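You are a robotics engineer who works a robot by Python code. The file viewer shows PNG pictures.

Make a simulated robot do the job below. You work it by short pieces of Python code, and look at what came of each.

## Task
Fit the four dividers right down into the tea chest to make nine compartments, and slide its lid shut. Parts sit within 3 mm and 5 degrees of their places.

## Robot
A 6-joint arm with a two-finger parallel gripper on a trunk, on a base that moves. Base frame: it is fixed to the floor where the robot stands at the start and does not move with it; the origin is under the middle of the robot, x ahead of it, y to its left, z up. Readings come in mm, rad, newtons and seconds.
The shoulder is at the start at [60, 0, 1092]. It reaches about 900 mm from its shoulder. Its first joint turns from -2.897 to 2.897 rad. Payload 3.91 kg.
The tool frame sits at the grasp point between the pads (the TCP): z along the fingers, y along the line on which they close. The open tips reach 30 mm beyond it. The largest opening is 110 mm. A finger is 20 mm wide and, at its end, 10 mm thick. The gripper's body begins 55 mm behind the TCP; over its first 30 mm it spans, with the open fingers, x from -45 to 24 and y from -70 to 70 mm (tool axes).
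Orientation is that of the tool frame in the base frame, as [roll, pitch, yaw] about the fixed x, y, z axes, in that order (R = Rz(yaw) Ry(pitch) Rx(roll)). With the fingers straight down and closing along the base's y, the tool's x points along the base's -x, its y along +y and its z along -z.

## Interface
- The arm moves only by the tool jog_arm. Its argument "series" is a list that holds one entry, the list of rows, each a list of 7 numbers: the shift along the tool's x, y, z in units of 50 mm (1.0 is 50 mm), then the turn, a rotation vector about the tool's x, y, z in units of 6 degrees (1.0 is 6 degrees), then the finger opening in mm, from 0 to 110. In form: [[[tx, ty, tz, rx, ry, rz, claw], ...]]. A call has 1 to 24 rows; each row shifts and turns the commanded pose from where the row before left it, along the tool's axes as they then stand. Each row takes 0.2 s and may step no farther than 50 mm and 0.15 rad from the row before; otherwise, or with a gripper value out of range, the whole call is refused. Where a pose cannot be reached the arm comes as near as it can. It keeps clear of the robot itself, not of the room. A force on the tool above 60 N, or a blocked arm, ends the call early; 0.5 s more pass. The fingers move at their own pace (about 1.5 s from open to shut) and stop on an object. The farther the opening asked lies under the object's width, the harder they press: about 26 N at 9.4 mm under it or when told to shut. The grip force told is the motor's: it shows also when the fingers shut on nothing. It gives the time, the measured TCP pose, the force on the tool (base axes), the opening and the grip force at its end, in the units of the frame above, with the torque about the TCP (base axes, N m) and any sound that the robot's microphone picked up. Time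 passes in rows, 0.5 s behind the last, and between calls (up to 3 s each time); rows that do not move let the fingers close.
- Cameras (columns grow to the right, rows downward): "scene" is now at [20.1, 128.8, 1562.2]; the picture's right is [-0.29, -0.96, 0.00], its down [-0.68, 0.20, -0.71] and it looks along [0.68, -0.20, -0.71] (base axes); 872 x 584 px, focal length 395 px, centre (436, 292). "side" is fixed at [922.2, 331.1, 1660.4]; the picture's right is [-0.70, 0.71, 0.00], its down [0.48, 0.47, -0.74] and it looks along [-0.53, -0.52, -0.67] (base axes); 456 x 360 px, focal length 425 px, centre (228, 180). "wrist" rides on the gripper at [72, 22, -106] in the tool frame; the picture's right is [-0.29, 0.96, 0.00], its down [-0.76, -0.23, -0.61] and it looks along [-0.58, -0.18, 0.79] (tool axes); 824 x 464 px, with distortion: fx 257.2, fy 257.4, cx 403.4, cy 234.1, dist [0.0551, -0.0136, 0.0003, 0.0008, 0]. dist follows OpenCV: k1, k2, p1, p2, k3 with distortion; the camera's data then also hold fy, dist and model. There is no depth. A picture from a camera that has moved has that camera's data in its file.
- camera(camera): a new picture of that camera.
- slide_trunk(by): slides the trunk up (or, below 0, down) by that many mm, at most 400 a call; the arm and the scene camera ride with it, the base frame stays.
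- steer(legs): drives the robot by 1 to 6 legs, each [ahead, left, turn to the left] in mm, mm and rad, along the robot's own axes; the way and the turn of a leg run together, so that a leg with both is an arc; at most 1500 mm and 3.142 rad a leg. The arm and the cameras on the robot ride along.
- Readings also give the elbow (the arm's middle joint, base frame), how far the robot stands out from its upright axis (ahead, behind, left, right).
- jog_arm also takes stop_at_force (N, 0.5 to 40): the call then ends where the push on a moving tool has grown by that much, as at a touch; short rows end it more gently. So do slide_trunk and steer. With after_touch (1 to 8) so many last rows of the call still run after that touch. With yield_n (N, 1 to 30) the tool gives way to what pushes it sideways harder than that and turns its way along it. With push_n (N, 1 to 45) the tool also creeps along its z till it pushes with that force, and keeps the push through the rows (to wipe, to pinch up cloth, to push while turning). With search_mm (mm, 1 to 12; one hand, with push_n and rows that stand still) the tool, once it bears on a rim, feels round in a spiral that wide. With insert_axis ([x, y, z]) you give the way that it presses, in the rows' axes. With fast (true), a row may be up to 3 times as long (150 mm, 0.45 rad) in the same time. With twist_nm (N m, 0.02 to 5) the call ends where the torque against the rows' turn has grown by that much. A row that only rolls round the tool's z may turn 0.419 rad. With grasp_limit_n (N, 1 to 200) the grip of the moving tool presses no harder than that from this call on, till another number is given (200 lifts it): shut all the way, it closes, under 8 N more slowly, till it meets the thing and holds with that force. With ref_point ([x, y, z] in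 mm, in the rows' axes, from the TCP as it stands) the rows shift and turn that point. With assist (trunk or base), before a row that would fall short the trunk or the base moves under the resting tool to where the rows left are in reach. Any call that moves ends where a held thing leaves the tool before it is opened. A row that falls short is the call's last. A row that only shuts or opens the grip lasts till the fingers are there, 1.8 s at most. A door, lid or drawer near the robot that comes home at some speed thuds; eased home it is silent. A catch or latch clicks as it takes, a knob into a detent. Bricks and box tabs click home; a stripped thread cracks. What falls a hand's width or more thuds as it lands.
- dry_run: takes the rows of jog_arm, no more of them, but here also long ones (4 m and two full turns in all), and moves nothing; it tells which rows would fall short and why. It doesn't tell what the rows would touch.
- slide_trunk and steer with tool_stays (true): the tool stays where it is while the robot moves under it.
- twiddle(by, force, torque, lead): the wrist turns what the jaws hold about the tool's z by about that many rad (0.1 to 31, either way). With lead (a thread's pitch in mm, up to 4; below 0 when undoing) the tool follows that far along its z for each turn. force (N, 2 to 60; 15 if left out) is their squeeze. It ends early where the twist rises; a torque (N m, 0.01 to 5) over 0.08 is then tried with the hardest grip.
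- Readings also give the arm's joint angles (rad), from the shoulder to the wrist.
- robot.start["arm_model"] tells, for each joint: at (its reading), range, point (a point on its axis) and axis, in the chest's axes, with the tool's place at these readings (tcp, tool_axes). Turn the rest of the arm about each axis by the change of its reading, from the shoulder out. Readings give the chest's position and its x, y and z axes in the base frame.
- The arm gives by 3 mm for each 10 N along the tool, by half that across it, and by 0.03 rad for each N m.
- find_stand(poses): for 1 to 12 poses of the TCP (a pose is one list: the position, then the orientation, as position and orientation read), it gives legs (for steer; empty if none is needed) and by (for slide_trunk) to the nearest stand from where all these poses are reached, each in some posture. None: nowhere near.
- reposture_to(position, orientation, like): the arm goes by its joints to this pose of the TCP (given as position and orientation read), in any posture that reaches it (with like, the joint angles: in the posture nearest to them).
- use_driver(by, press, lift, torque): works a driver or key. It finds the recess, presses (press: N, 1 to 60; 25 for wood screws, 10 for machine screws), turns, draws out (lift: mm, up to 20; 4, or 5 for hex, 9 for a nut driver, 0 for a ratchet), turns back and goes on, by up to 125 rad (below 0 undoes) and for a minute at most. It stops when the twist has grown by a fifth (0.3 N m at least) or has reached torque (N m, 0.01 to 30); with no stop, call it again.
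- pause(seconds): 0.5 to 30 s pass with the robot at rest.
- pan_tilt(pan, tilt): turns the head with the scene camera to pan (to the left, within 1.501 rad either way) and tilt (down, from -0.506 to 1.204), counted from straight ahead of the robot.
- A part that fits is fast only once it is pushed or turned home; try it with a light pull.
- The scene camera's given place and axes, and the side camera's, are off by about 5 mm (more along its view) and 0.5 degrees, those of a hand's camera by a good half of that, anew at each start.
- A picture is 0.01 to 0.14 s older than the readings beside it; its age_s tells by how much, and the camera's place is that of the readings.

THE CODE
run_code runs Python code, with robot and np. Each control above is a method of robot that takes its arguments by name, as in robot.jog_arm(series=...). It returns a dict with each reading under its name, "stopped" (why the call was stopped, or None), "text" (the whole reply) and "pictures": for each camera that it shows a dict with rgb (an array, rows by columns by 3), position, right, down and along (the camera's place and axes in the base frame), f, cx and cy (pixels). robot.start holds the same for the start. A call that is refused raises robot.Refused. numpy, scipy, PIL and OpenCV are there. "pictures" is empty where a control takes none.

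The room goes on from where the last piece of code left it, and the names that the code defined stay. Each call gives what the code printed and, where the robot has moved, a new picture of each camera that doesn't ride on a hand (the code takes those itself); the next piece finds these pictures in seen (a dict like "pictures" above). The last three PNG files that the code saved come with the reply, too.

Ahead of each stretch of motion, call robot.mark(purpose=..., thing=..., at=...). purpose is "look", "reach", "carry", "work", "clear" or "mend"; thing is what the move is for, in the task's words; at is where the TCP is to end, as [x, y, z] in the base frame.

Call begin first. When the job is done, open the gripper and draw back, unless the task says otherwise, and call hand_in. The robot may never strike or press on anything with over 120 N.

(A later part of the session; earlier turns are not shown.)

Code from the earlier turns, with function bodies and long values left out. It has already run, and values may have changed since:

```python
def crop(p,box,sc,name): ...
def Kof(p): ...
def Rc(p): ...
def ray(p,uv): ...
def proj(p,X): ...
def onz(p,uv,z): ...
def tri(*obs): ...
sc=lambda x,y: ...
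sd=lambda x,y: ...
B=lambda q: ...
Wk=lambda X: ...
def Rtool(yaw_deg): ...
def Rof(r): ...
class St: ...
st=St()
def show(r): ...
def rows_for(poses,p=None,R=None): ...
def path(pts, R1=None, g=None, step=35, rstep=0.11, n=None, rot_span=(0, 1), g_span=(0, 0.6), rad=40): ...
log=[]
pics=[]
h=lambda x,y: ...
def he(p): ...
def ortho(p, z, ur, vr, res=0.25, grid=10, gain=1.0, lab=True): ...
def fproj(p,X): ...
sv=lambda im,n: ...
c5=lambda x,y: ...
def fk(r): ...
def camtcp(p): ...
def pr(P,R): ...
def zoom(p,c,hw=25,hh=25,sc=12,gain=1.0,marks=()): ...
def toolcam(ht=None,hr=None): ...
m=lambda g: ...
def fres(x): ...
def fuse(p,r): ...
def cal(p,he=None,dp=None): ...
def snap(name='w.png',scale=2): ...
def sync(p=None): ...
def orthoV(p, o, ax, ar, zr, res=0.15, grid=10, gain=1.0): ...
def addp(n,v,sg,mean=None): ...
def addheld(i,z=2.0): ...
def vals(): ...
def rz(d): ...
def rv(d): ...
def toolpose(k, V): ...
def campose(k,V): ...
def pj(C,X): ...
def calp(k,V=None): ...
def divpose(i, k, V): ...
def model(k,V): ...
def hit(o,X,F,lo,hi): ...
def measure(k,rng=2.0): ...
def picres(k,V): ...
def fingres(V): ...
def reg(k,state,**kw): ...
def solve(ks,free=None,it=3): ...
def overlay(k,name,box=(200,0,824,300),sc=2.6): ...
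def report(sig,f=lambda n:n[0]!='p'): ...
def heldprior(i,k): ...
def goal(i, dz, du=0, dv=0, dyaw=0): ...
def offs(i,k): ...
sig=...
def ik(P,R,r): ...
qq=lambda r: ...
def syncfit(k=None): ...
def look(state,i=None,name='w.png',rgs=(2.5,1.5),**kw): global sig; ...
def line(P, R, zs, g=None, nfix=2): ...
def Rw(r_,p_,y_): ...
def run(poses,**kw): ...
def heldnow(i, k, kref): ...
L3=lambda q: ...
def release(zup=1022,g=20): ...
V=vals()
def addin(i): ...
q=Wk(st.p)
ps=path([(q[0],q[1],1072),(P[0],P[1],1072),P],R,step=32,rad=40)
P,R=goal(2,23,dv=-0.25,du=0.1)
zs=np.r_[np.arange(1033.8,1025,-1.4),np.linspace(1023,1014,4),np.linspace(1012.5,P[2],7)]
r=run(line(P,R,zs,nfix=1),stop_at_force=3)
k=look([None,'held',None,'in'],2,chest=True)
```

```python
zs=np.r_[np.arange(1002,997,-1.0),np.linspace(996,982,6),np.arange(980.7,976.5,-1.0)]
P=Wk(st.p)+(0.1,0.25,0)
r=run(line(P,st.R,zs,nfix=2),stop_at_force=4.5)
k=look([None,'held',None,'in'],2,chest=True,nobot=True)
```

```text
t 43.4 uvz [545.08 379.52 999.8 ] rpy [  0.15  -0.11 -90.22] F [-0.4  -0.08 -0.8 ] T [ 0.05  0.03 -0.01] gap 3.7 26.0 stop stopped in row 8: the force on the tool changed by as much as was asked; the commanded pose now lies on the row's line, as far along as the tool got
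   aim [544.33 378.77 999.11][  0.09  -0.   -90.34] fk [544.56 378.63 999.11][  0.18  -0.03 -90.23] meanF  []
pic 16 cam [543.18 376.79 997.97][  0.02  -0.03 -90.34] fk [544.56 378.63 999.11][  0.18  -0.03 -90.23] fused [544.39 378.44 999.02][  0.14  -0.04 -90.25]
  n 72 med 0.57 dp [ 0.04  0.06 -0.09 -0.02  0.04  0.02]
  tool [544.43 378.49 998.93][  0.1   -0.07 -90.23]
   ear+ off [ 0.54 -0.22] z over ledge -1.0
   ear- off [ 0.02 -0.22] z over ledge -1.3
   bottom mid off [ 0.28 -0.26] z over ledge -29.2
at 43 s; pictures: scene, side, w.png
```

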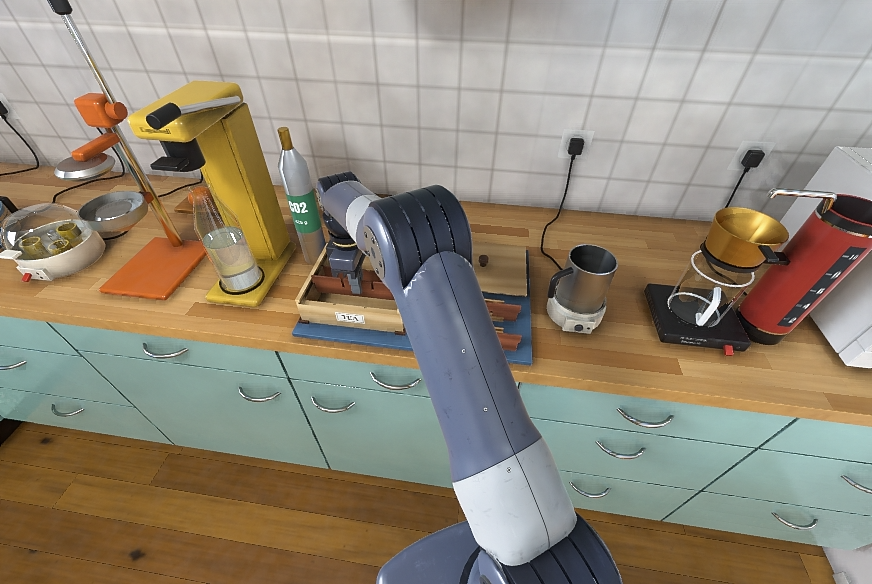

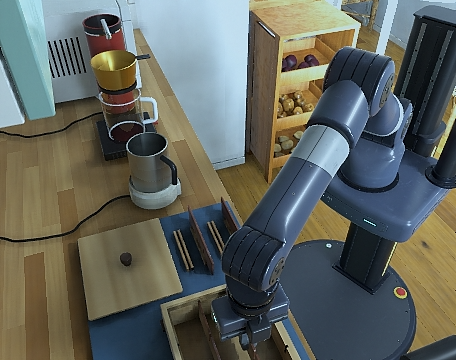

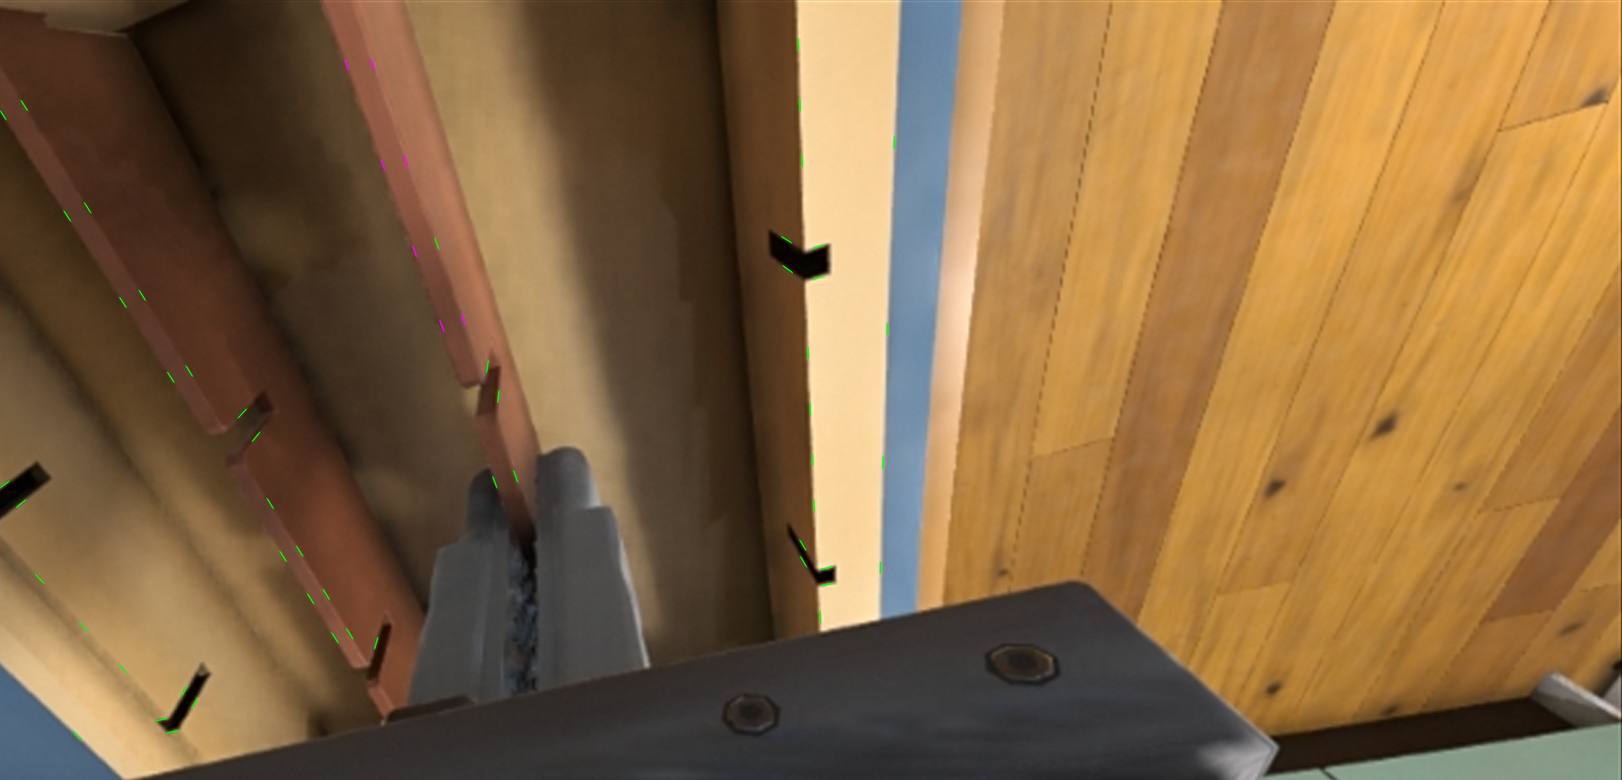

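```python
for k in (14,15,16):
    print(k,[(m[0][3:],round(float(x*m[5]),2)) for m,x in zip(pics[k]['meas'],picres(k,vals())) if m[0].startswith('d2')])
pics[16]['nobot']=False;measure(16,1.5);V2=heldnow(2,16,15)
print([(m[0][3:],round(float(x*m[5]),2)) for m,x in zip(pics[16]['meas'],picres(16,vals())) if m[0].startswith('d2')])
def offs(i,k,V=None):
    V=V or vals();D=divpose(i,k,V);c=np.array([V['cu'],V['cv'],V['cz']]);Rc_=rz(V['cyaw']);o={4:(V['sa'],0),2:(-V['sa'],0),3:(0,V['sb']),1:(0,-V['sb'])}[i]
    L=V['Ll'] if i%2==0 else V['Ls'];R0=rz(-90 if i%2==0 else 180)
    for nm,q in [('ear+',(L,0,-20)),('ear-',(-L,0,-20)),('bottom mid',(0,0,-49))]:
        X=Rc_.T@(D[0]+D[1]@q-c);X0=R0@q+[o[0],o[1],0];print('  ',nm,'off',(X-X0)[:2],'z over ledge %.1f'%X[2])
offs(2,16,V2)
pics[16]['drop']=('d2',);measure(16,1.5);sig=solve(range(17),it=2);report(sig);offs(2,15);offs(2,16)
print([l[2]['joint angles'] for l in log[-3:]])
```

```text
14 [('tf1', 0.31), ('tn1', -0.18), ('bn1', 0.21), ('tf2', 0.15), ('tf2', 0.07), ('tf2', -0.01), ('tf2', -0.08), ('tn2', -0.59), ('tn2', -0.64), ('tn2', 0.42), ('tn2', 0.42), ('bn2', 0.02), ('bn2', -0.06), ('bn2', -0.17), ('s1-1', -0.21), ('s11', 0.15)]
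15 [('tf1', 0.2), ('tn1', -0.11), ('bn1', 0.2), ('tf2', 0.16), ('tf2', 0.1), ('tf2', 0.09), ('tf2', 0.03), ('tn2', -0.62), ('tn2', -0.55), ('tn2', 0.44), ('tn2', 0.49), ('bn2', -0.01), ('bn2', -0.07), ('bn2', -0.19), ('bn2', -0.28), ('s1-1', -0.2), ('s11', 0.15)]
16 [('tf1', 0.45), ('tn1', -0.02), ('tf2', -1.13), ('tf2', -1.18), ('tf2', -1.11), ('tf2', -1.2), ('tn2', -0.58), ('tn2', -0.45), ('tn2', 0.58), ('tn2', 0.62), ('s1-1', -0.18), ('s11', 0.17)]
  in-hand change ry,rz,y,x,z [-4.2  -0.46 -0.04 -0.89  0.05] n 12
[('tf1', 0.45), ('tn1', -0.02), ('bn1', 0.21), ('tf2', -1.13), ('tf2', -1.18), ('tf2', -1.11), ('tf2', -1.2), ('tn2', -0.58), ('tn2', -0.45), ('tn2', 0.58), ('tn2', 0.62), ('bn2', 0.04), ('bn2', 0.02), ('bn2', -0.08), ('bn2', -0.16), ('s1-1', -0.18), ('s11', 0.17)]
   ear+ off [1.39 1.3 ] z over ledge -8.4
   ear- off [-0.76  0.77] z over ledge 6.1
   bottom mid off [0.3  3.12] z over ledge -30.1
he0=-3.72(0.26) he1=-2.38(0.16) he2=3.57(0.52) he3=0.19(0.03) he4=-0.06(0.02) he5=-0.02(0.07) fg=0.34(0.18) bias=-0.01(0.01) cu=571.78(0.15) cv=378.01(0.28) cz=978.10(0.55) cyaw=-0.26(0.07) A=82.73(0.13) Bh=97.59(0.16) sa=27.56(0.06) sb=32.54(0.05) tw=13.02(0.03) ht=10.68(0.05) lp=4.01(0.07) nw=4.75(0.03) nd=4.00(1.00) nh=20.05(3.00) H=49.17(0.99) th=3.57(0.02) sw=5.26(0.05) Ll=100.98(0.20) Ls=86.15(0.17) zr=970.32(0.54) sd=23.93(1.50) r1u=465.86(0.20) r1v=115.98(0.31) r1yaw=-0.23(0.08) r2u=505.98(0.18) r2v=115.70(0.29) r2yaw=-0.28(0.08) r3u=545.67(0.18) r3v=115.46(0.29) r3yaw=-0.28(0.08) r4u=585.60(0.19) r4v=115.47(0.32) r4yaw=-0.24(0.08) h4x=0.38(0.16) h4y=0.09(0.11) h4z=0.64(0.27) h4rx=-0.00(0.13) h4ry=0.30(0.10) h4rz=-0.01(0.08) i4u=0.19(0.17) i4v=0.52(0.11) i4z=-1.96(0.31) i4yaw=0.08(0.04) h2x=0.57(0.17) h2y=-0.06(0.12) h2z=1.91(0.27) h2rx=-0.11(0.13) h2ry=0.01(0.10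) h2rz=-0.12(0.08)
   ear+ off [ 0.09 -0.32] z over ledge 3.7
   ear- off [-0.47 -0.32] z over ledge 3.5
   bottom mid off [-0.14 -0.35] z over ledge -25.4
   ear+ off [ 0.54 -0.24] z over ledge -0.9
   ear- off [ 0.02 -0.24] z over ledge -1.2
   bottom mid off [ 0.27 -0.27] z over ledge -30.1
[[-0.19, 0.944, 0.0, 0.803, -0.002, 1.393, -0.939], [-0.188, 0.972, 0.0, 0.85, -0.002, 1.316, -0.942], [-0.188, 0.979, 0.0, 0.85, -0.002, 1.309, -0.942]]
at 43 s; pictures: none, as the robot has not moved
```

```python
for k in (7,8,9,10,11): print(k);offs(4,k)
V=vals()
sv(np.hstack([ortho(calp(4),V['cz'],(525,615),(262,300),res=.08,grid=5),ortho(calp(4),V['cz'],(525,615),(455,493),res=.08,grid=5,gain=1.5),ortho(calp(14),V['cz'],(525,615),(262,300),res=.08,grid=5,gain=1.5)]),'a.png')
sv(orthoV(calp(12),V['r3u']-1.8-.3,1,(20,100),(912,978),res=.08,grid=5,gain=1.8),'b.png')
crop(seen['scene'],(285,235,385,315),12,'c.png')
```

```text
7
   ear+ off [-0.02 -0.72] z over ledge 11.1
   ear- off [ 0.5  -0.72] z over ledge 10.5
   bottom mid off [ 0.3 -0.8] z over ledge -18.2
8
   ear+ off [0.42 0.37] z over ledge 3.5
   ear- off [0.91 0.37] z over ledge 2.8
   bottom mid off [0.72 0.27] z over ledge -25.9
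9
   ear+ off [-1.38  0.02] z over ledge 0.9
   ear- off [-1.01  0.02] z over ledge -1.0
   bottom mid off [-1.16 -0.26] z over ledge -29.1
10
   ear+ off [-0.09 -0.45] z over ledge -20.5
   ear- off [-0.03 -0.45] z over ledge -20.3
   bottom mid off [ 0.   -0.41] z over ledge -49.4
11
   ear+ off [0.17 0.34] z over ledge -20.5
   ear- off [0.06 0.34] z over ledge -20.2
   bottom mid off [0.17 0.38] z over ledge -49.4
at 43 s; pictures: a.png, b.png, c.png
```

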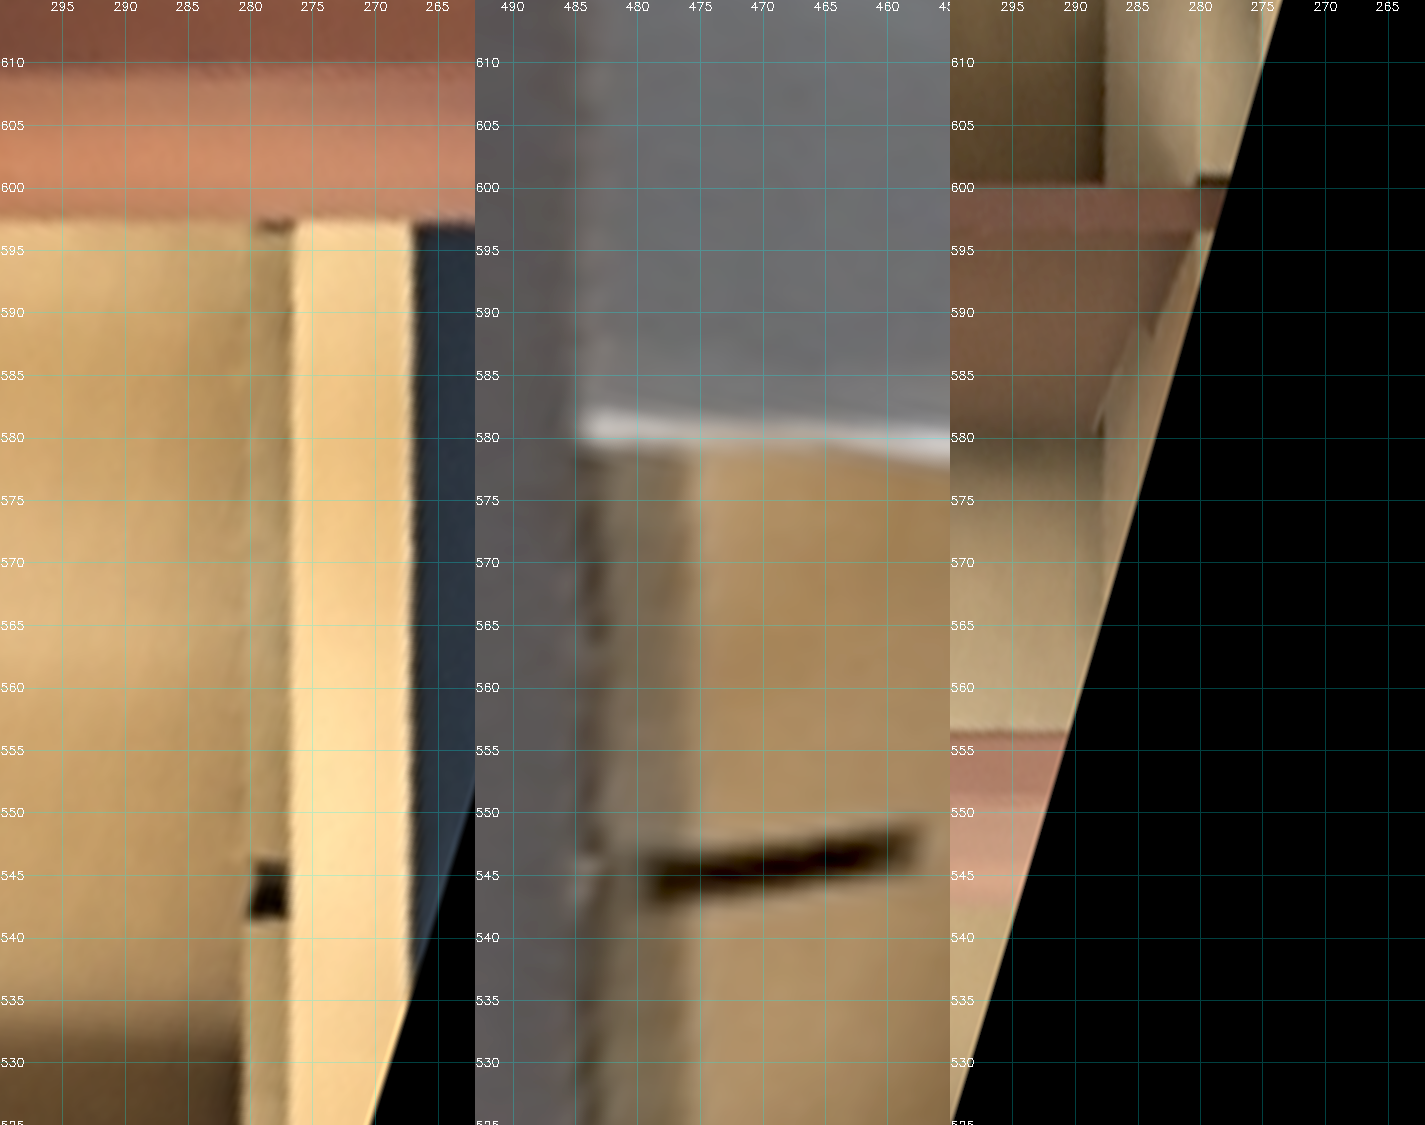

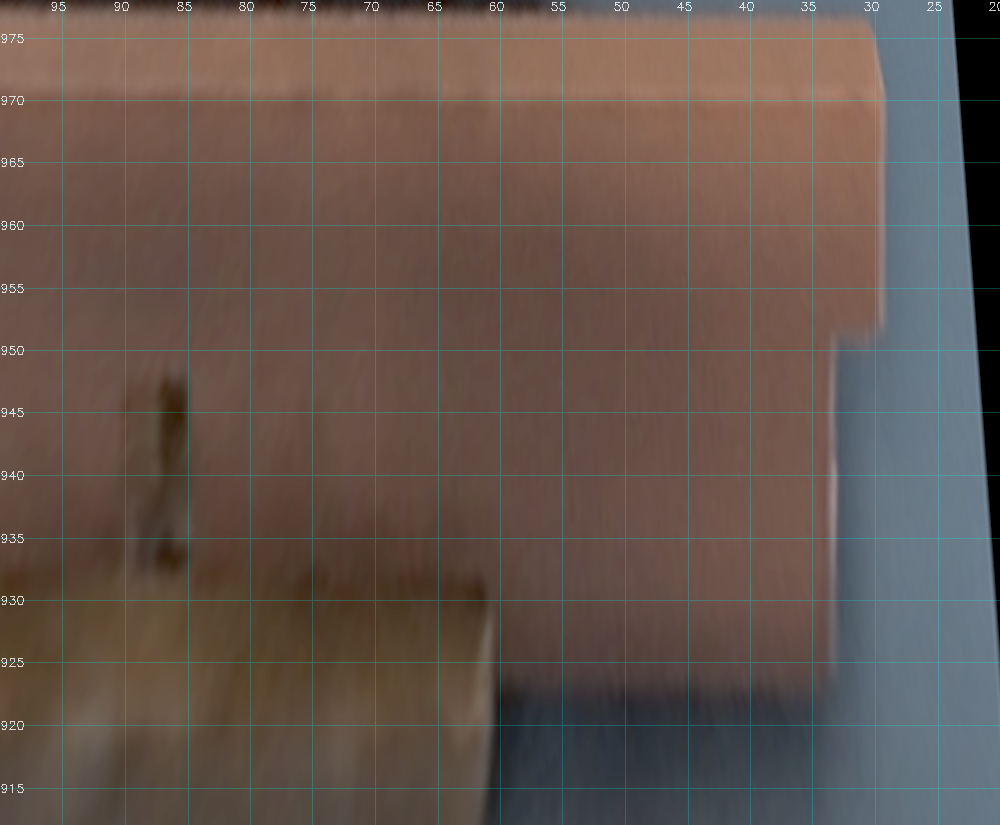

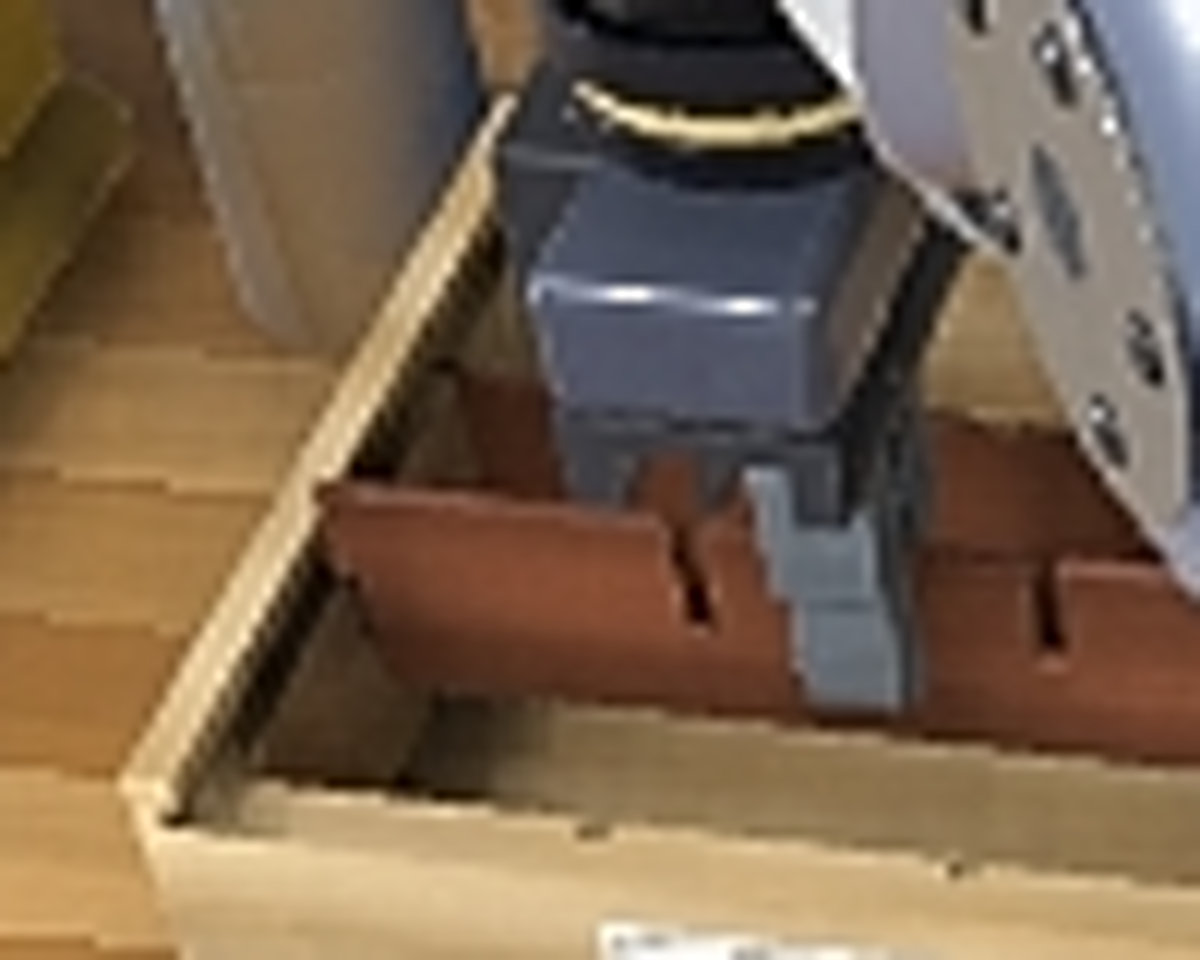

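```python
zs=np.r_[998.2,997.2,996.2,np.linspace(994.6,982,6),np.arange(980.7,975.5,-1.0)]
P=Wk(st.p)+(-0.1,0.15,0)
r=run(line(P,st.R,zs,nfix=2),stop_at_force=5)
k=look([None,'held',None,'in'],2,chest=True,drop=('d2_t',))
```

```text
t 47.3 uvz [544.52 378.82 977.9 ] rpy [  0.15   0.   -90.22] F [-1.07  0.16  0.4 ] T [0.03 0.03 0.01] gap 3.7 26.4 stop stopped in row 15: the force on the tool changed by as much as was asked; the commanded pose now lies on the row's line, as far along as the tool got
   aim [544.23 378.92 978.06][  0.09  -0.   -90.34] fk [544.75 378.75 978.06][  0.18  -0.03 -90.22] meanF  []
pic 17 cam [545.66 377.81 978.49][  0.2   -0.07 -90.36] fk [544.75 378.75 978.06][  0.18  -0.03 -90.22] fused [544.88 378.58 978.11][  0.17  -0.03 -90.25]
  n 64 med 0.59 dp [-0.56  0.02  0.26 -0.03  0.05  0.01]
  tool [544.33 378.6  978.37][  0.13  -0.06 -90.24]
   ear+ off [ 0.36 -0.11] z over ledge -21.5
   ear- off [-0.09 -0.11] z over ledge -21.8
   bottom mid off [ 0.14 -0.14] z over ledge -50.7
at 47 s; pictures: scene, side, w.png
```

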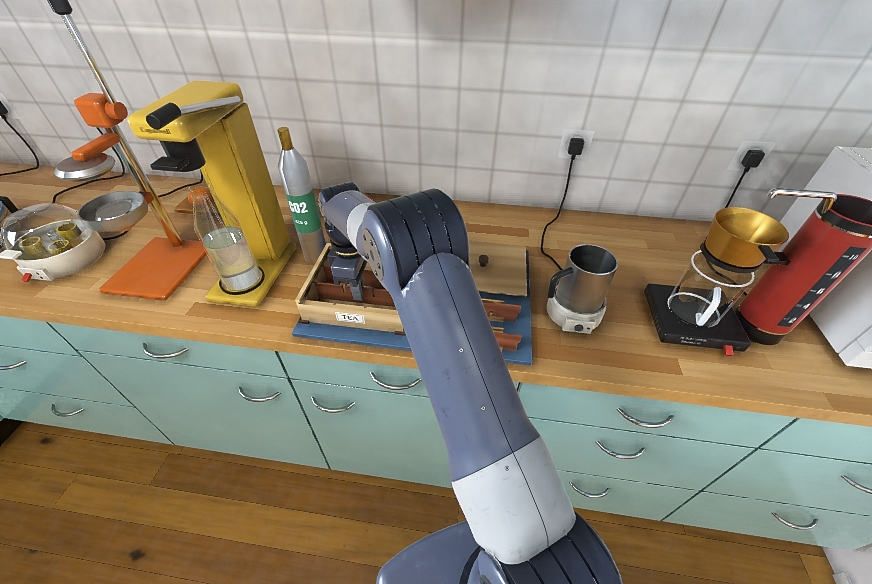

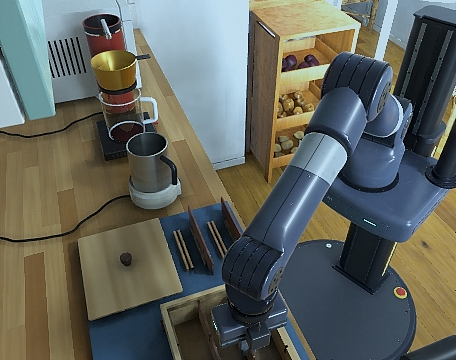

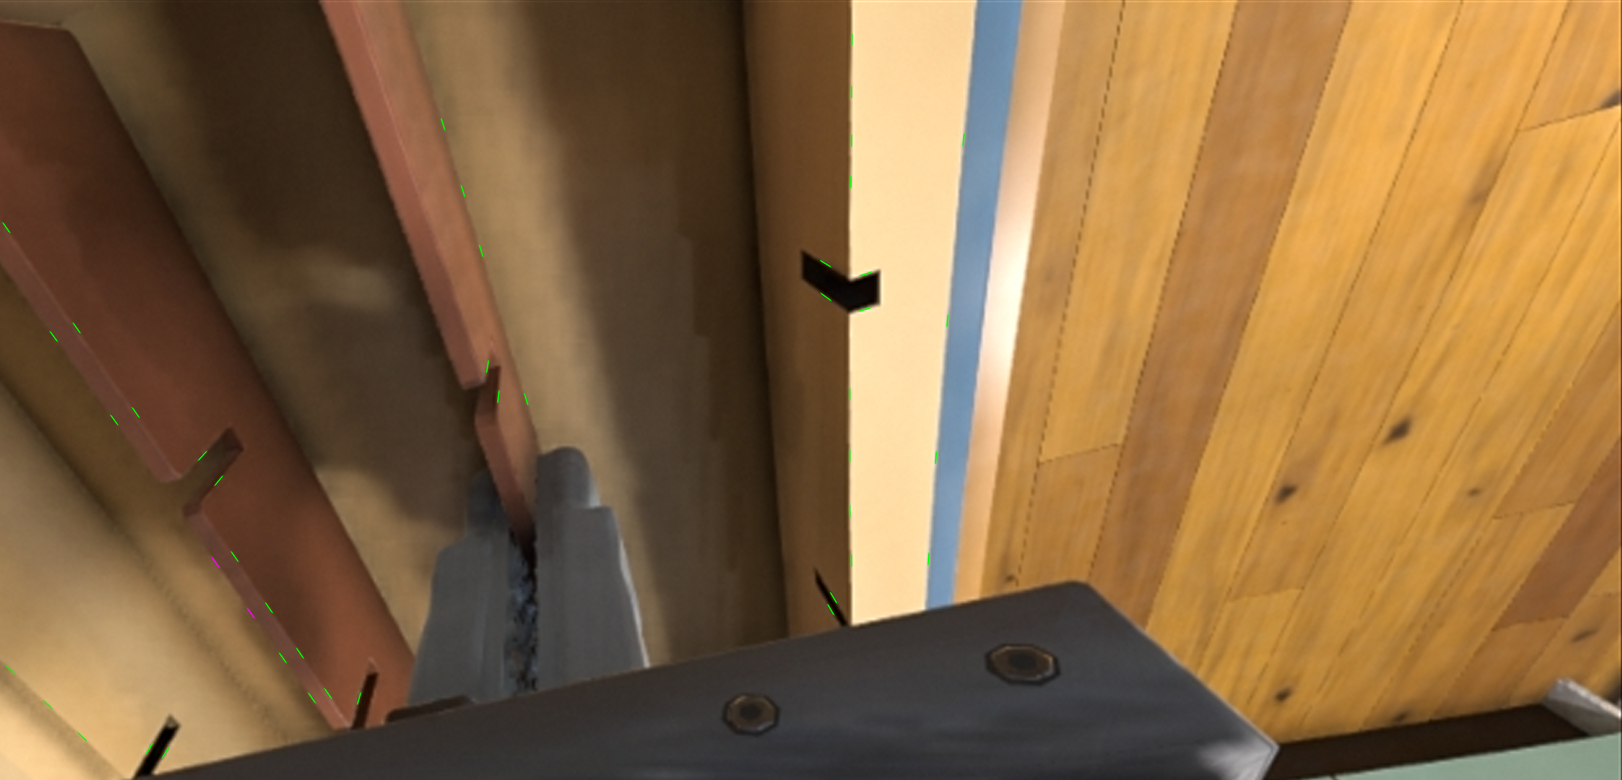

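```python
addin(2)
robot.mark(purpose='clear',thing='second long divider',at=L3((544.2,378.9,1022)))
st.p=st.p.copy()
def release(zup=1022,g=20):
    q=Wk(st.p);z0=max(q[2],Wk(fk(st.last)[0])[2]-0.5)
    ps=[(B((q[0],q[1],z0)),st.R,g)]*2
    ps+=[(B((q[0],q[1],z0+(zup-z0)*f)),st.R,g) for f in (.12,.42,.77,1)]
    return run(ps)
r=release()
robot.mark(purpose='reach',thing='first short divider (slots down)',at=L3((545.7,115.5,972)))
ps=path([(544.5,355,1060),(545.4,115.5,1060),(545.4,115.5,971.5)],Rw(0,0.0,-90.25),g=20,step=36,rad=45)
r=run(ps)
k=look(['rack',None,'rack',None]);heldprior(3,k)
```

```text
t 49.2 uvz [ 544.56  376.85 1022.7 ] rpy [  0.15  -0.11 -90.22] F [-0.72 -0.11 -0.4 ] T [-0.    0.03 -0.04] gap 20.3 0.1 stop None
   aim [ 544.23  378.92 1022.  ][  0.09  -0.   -90.34] fk [ 544.49  377.71 1022.05][  0.09  -0.09 -90.29] meanF  []
t 52.5 uvz [543.4  116.68 970.9 ] rpy [  0.15  -0.11 -90.22] F [ 1.06  1.04 -1.3 ] T [ 0.03  0.01 -0.01] gap 20.3 0.1 stop None
   aim [545.4 115.5 971.5][  0.     0.   -90.25] fk [543.34 116.91 971.69][  0.06  -0.1  -90.2 ] meanF  []
pic 18 cam [543.03 116.58 971.28][  0.13  -0.13 -90.35] fk [543.34 116.91 971.69][  0.06  -0.1  -90.2 ] fused [543.29 116.8  971.45][  0.09  -0.11 -90.23]
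  n 34 med 1.64 dp [ 0.04  0.13 -0.06  0.01  0.02 -0.02]
  tool [543.33 116.93 971.38][  0.07  -0.1  -90.25]
held prior [ 1.38 -2.38  1.39] [-0.07 -0.1   0.01]
at 52 s; pictures: scene, side, w.png
```

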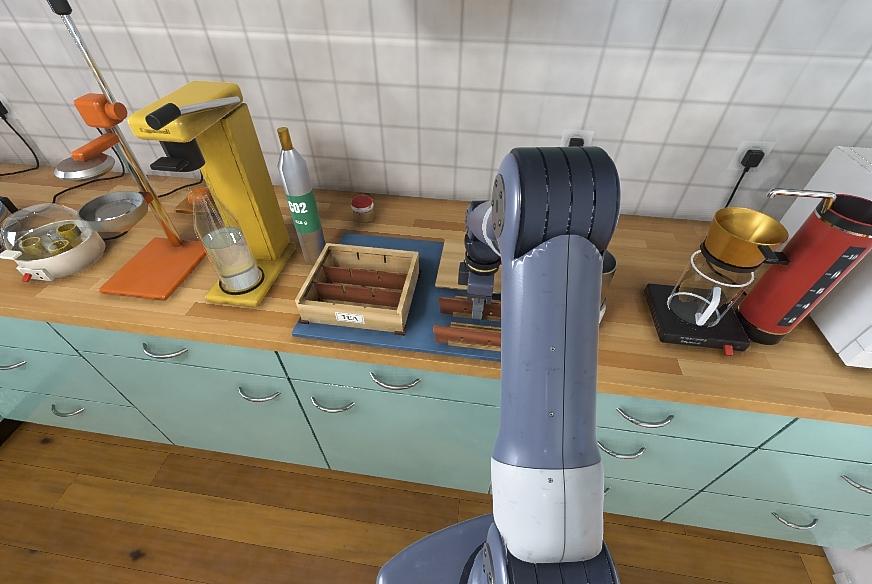

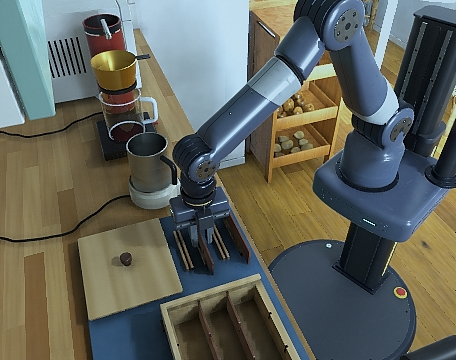

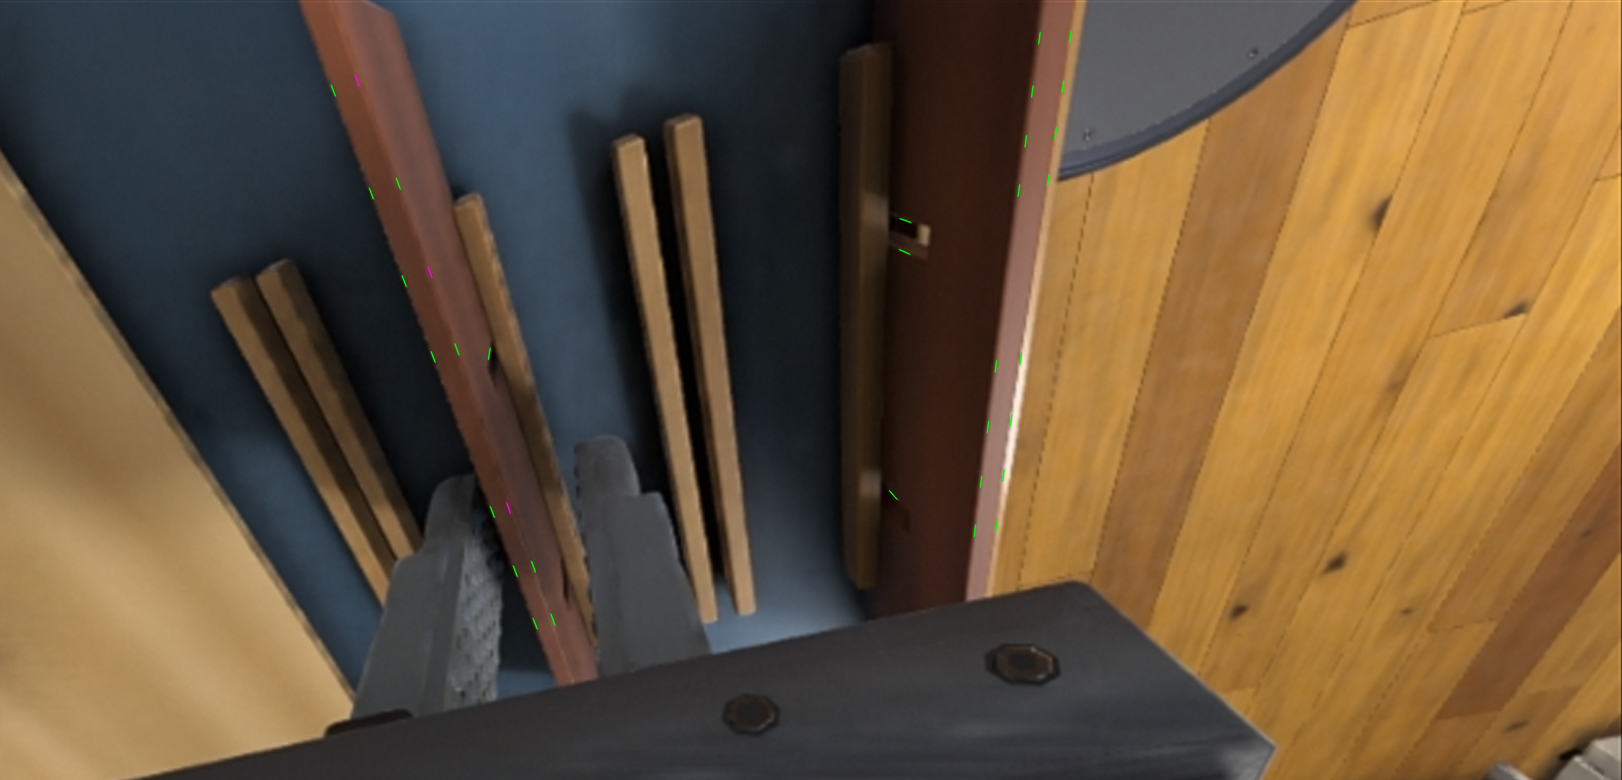

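```python
r=run([(st.p+B((1.7,-.6,0)),st.R,0)]*4)
k=look(['rack',None,'held',None],nobot=True);heldprior(3,k);sig=solve(range(k+1),it=2);report(sig,lambda n:n[:2] in('h3','r3','r1'))
```

```text
t 53.4 uvz [545.76 116.13 971.2 ] rpy [ -0.03  -0.06 -90.22] F [ 0.88 -0.69  0.  ] T [-0.03 -0.04 -0.04] gap 3.7 25.7 stop None
   aim [547.1 114.9 971.5][  0.     0.   -90.25] fk [545.22 115.95 970.39][ -0.06  -0.12 -90.26] meanF [-0.16  0.18 -0.05] []
pic 19 cam [545.91 115.8  971.58][ -0.06  -0.08 -90.3 ] fk [545.22 115.95 970.39][ -0.06  -0.12 -90.26] fused [545.46 115.96 970.79][ -0.05  -0.1  -90.26]
  n 31 med 0.88 dp [-0.27 -0.04 -0.02 -0.01 -0.   -0.01]
  tool [545.2  115.92 970.77][ -0.05  -0.11 -90.27]
held prior [ 0.38 -0.53  0.79] [ 0.05 -0.11 -0.02]
r1u=465.90(0.19) r1v=116.11(0.29) r1yaw=-0.21(0.07) r3u=545.72(0.16) r3v=115.56(0.28) r3yaw=-0.24(0.07) h3x=0.62(0.25) h3y=-0.12(0.13) h3z=0.89(0.28) h3rx=0.13(0.17) h3ry=-0.11(0.10) h3rz=0.09(0.10)
at 53 s; pictures: scene, side, w.png
```

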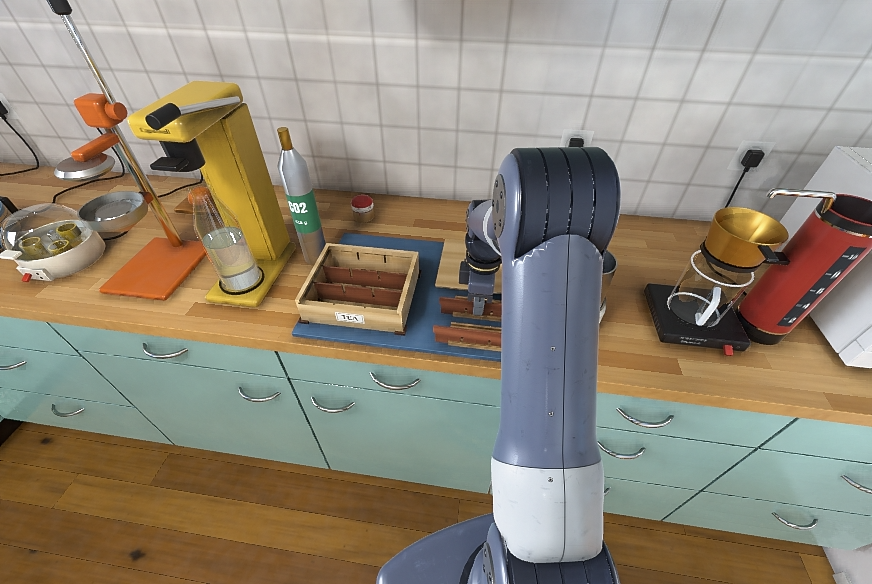

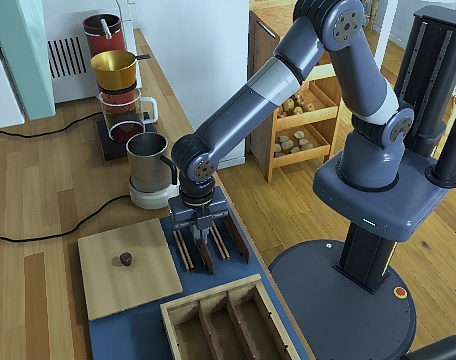

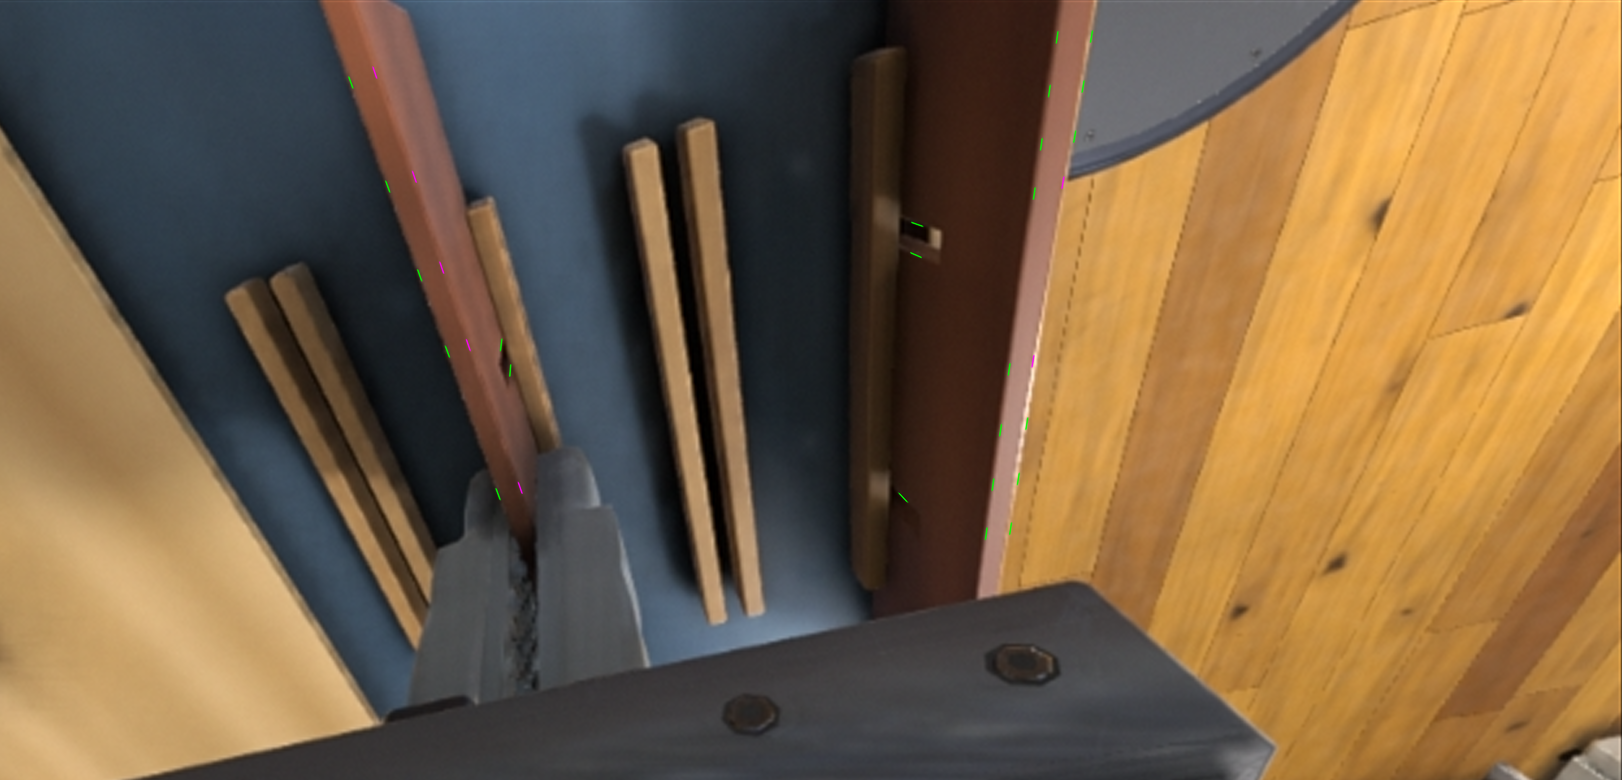

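```python
P,R=goal(3,55);print(pr(B(P),R))
robot.mark(purpose='carry',thing='first short divider (slots down)',at=L3(goal(3,-1.5)[0]))
q=Wk(st.p)
ps=path([(q[0],q[1],1075),(P[0],P[1],1075),P],R,step=32,rad=40,rot_span=(0.13,0.93),n=20);print(len(ps),np.abs(np.array(rows_for(ps))[:,5]).max()*np.radians(6))
print(robot.dry_run(series=[rows_for(ps)])['text'])
r=run(ps)
k=look([None,'in','held','in'],3,chest=True,rgs=(3,2,1.5));report(sig,lambda n:n[0] in 'ci' or n[:2] in('h3','he'))
```

```text
[ 572.59  410.76 1033.75][ -0.13  -0.11 179.85]
20 0.13075360624914684
every row is in reach
t 58.4 uvz [ 571.57  410.96 1034.2 ] rpy [ -0.15   0.06 179.53] F [0.27 0.13 0.  ] T [ 0.02 -0.02  0.02] gap 3.6 25.4 stop None
   aim [ 572.59  410.76 1033.75][ -0.13  -0.11 179.85] fk [ 572.46  410.34 1035.09][ -0.06   0.1  179.56] meanF  []
pic 20 cam [ 571.93  411.23 1033.38][ -0.14   0.18 179.48] fk [ 572.46  410.34 1035.09][ -0.06   0.1  179.56] fused [ 572.18  410.64 1034.57][ -0.09   0.11 179.54]
  n 88 med 0.51 dp [-0.74 -0.17 -0.07  0.01 -0.01  0.  ]
  tool [ 571.44  410.47 1034.5 ][ -0.1    0.12 179.54]
   ear+ off [-1.2   0.42] z over ledge 34.4
   ear- off [-1.21 -0.43] z over ledge 35.2
   bottom mid off [-1.08 -0.04] z over ledge 5.8
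he0=-3.50(0.19) he1=-2.30(0.14) he2=3.11(0.40) he3=0.22(0.03) he4=-0.06(0.02) he5=-0.01(0.06) cu=571.89(0.13) cv=377.72(0.17) cz=978.68(0.38) cyaw=-0.27(0.07) i4u=0.10(0.10) i4v=0.48(0.06) i4z=-1.86(0.16) i4yaw=0.04(0.03) i2u=-0.17(0.22) i2v=0.07(0.45) i2z=-0.36(0.80) i2yaw=0.03(0.04) h3x=0.69(0.21) h3y=-0.23(0.11) h3z=1.01(0.28) h3rx=0.17(0.11) h3ry=-0.12(0.10) h3rz=0.09(0.09)
at 58 s; pictures: scene, side, w.png
```

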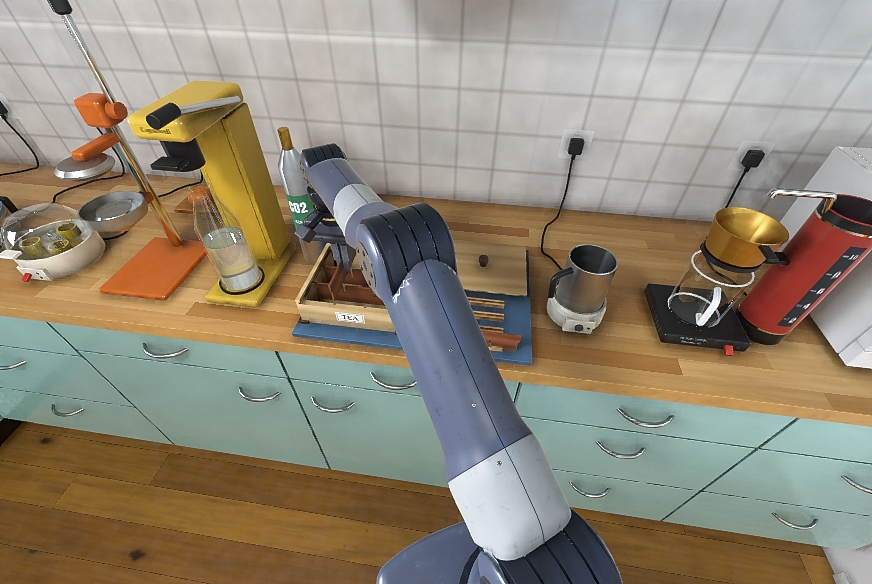

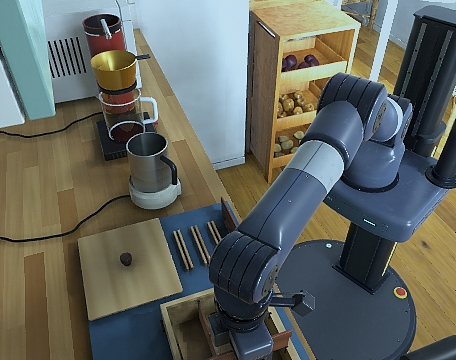

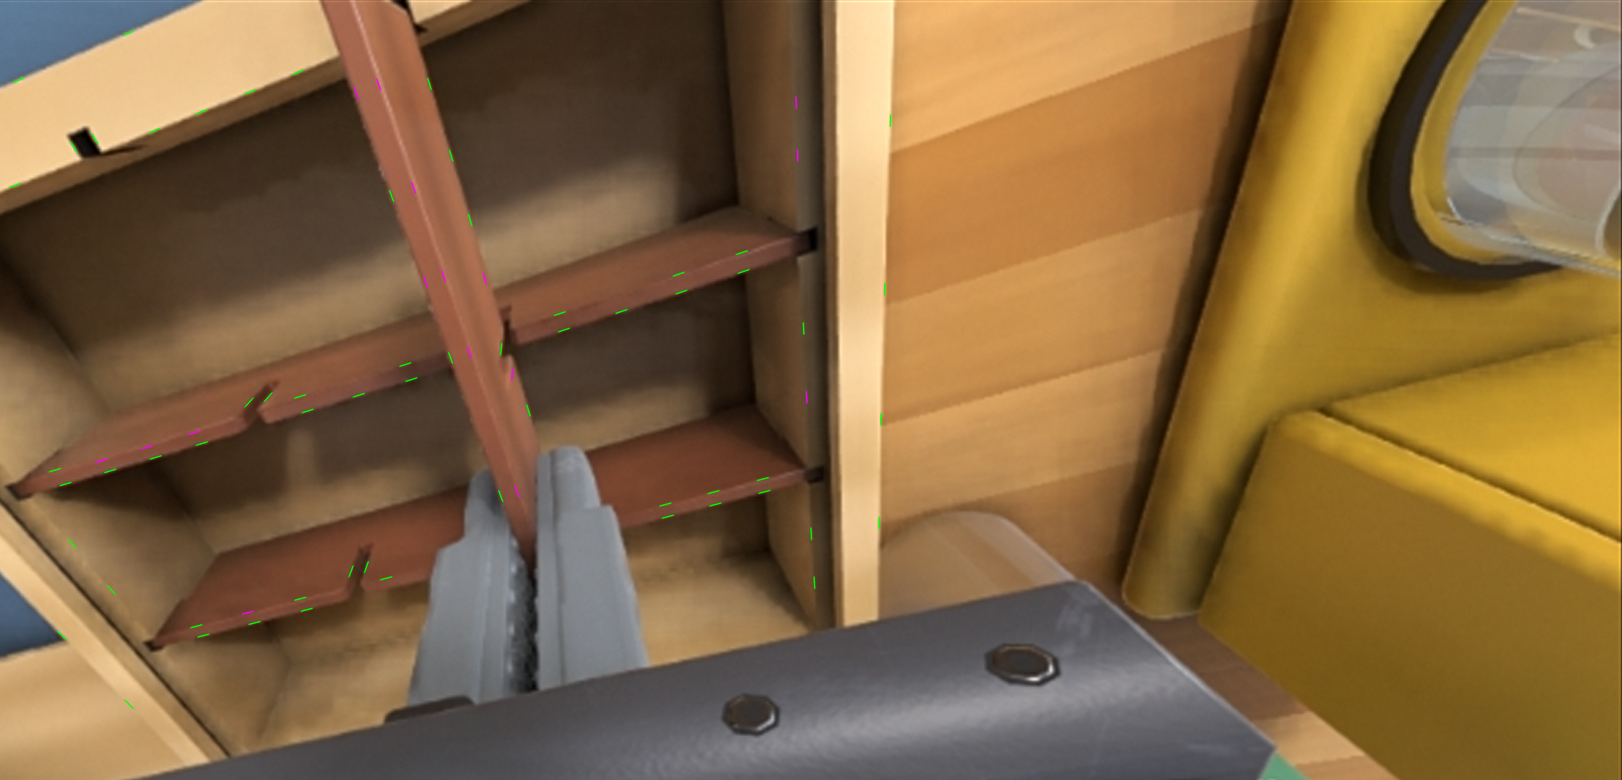

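```python
for k in (19,20):
    print(k,[(m[0][3:],round(float(x*m[5]),2)) for m,x in zip(pics[k]['meas'],picres(k,vals())) if m[0].startswith('d3')])
print([(m[0],round(float(x*m[5]),2)) for m,x in zip(pics[20]['meas'],picres(20,vals())) if not m[0].startswith('d3')])
def outline(k,i,V=None):
    V=V or vals();D=divpose(i,k,V);L=V['Ll'] if i%2==0 else V['Ls'];t=V['th']/2;sp=V['sa'];w=V['sw']/2;H=V['H']
    Q=[(L,t,0),(L,-t,0),(L,t,-19.5),(L-4,t,-19.5),(L-4,t,-H),(sp+w,t,-H),(sp-w,t,-H),(sp+w,t,-H+24),(sp-w,t,-H+24)]+[(x,y,z) for x in(75,65,45,35,20) for y,z in((t,0),(-t,0),(t,-H))]
    return pj(campose(k,V),D[0]+np.array(Q)@D[1].T)
sv(np.vstack([np.hstack([zoom(pics[k],(345,18),28,20,12,gain=1.2,marks=outline(k,3)),zoom(pics[k],(388,132),28,20,12,gain=1.4,marks=outline(k,3))]) for k in(19,20)]),'a.png')
V=vals();sv(ortho(calp(20),V['cz']-1,(470,620),(262,495),res=.15,gain=1.4,grid=0),'b.png')
```

```text
19 [('tf1', 0.38), ('tn1', -0.71), ('tf2', -0.02), ('tf2', 0.01), ('tf2', -0.07), ('tf2', -0.36), ('tn2', 0.47), ('tn2', 0.56), ('tn2', -0.7), ('tn2', 0.84), ('s1-1', -0.08), ('s11', 0.54)]
20 [('tf1', -0.33), ('tn1', 0.89), ('bn1', -0.01), ('tf2', -0.33), ('tf2', -1.24), ('tf2', -0.23), ('tf2', -0.92), ('tn2', 0.94), ('tn2', 0.94), ('tn2', 0.93), ('tn2', 0.92), ('bn2', 1.3), ('bn2', 0.09), ('bn2', -0.06), ('bn2', -0.08), ('s1-1', -0.88), ('s11', 0.31)]
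[('c_fi0', -0.02), ('c_fi0', -0.02), ('c_fi0', -0.03), ('c_fi0', -0.01), ('c_fi1', -0.02), ('c_fi1', -0.03), ('c_fi1', -0.03), ('c_fi1', -0.05), ('c_ri0', -0.12), ('c_ri0', -0.12), ('c_ri0', -0.14), ('c_ri0', -0.12), ('c_li0', 1.42), ('c_li0', 1.21), ('c_ri1', 0.37), ('c_ri1', 0.03), ('c_li1', 0.78), ('c_li1', 0.77), ('c_li2', -0.15), ('c_li2', -0.01), ('c_fo', -0.02), ('c_fo', -0.07), ('c_fo', -0.05), ('c_fo', -0.15), ('c_ro', -0.08), ('c_ro', -0.07), ('c_ro', -0.15), ('c_ro', -0.02), ('c_lo', 0.02), ('c_lo', -0.04), ('c_lo', -0.09), ('c_lo', 0.0), ('c_tA-1-1-1', -0.08), ('c_tA-1-11', -0.01), ('d2_tf0', 0.11), ('d2_tf0', 0.11), ('d2_tf0', -0.01), ('d2_tf0', -0.07), ('d2_tn0', -0.15), ('d2_tn0', -0.06), ('d2_tn0', -0.18), ('d2_tf1', 0.25), ('d2_tf1', -0.04), ('d2_tf1', -0.08), ('d2_tn1', 0.12), ('d2_tn1', -0.34), ('d2_tf2', 0.02), ('d2_tf2', -0.01), ('d2_tf2', -0.07), ('d2_tf2', -0.15), ('d2_tn2', 0.93), ('d2_tn2', 0.97), ('d2_tn2', 0.88), ('d2_tn2', -0.81), ('d2_s1-1', -0.2), ('d2_s11', 0.19), ('d4_tf0', 0.18), ('d4_tf0', 0.13), ('d4_tf0', 0.05), ('d4_tn0', -0.22), ('d4_tn0', -0.22), ('d4_tn0', -0.35), ('d4_tn1', -0.06), ('d4_tf2', 0.04), ('d4_tf2', -0.0), ('d4_tf2', -0.15), ('d4_tn2', -0.72), ('d4_tn2', -0.56), ('d4_tn2', -0.45), ('d4_s1-1', 0.06), ('d4_s11', -0.02)]
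at 58 s; pictures: a.png, b.png
```

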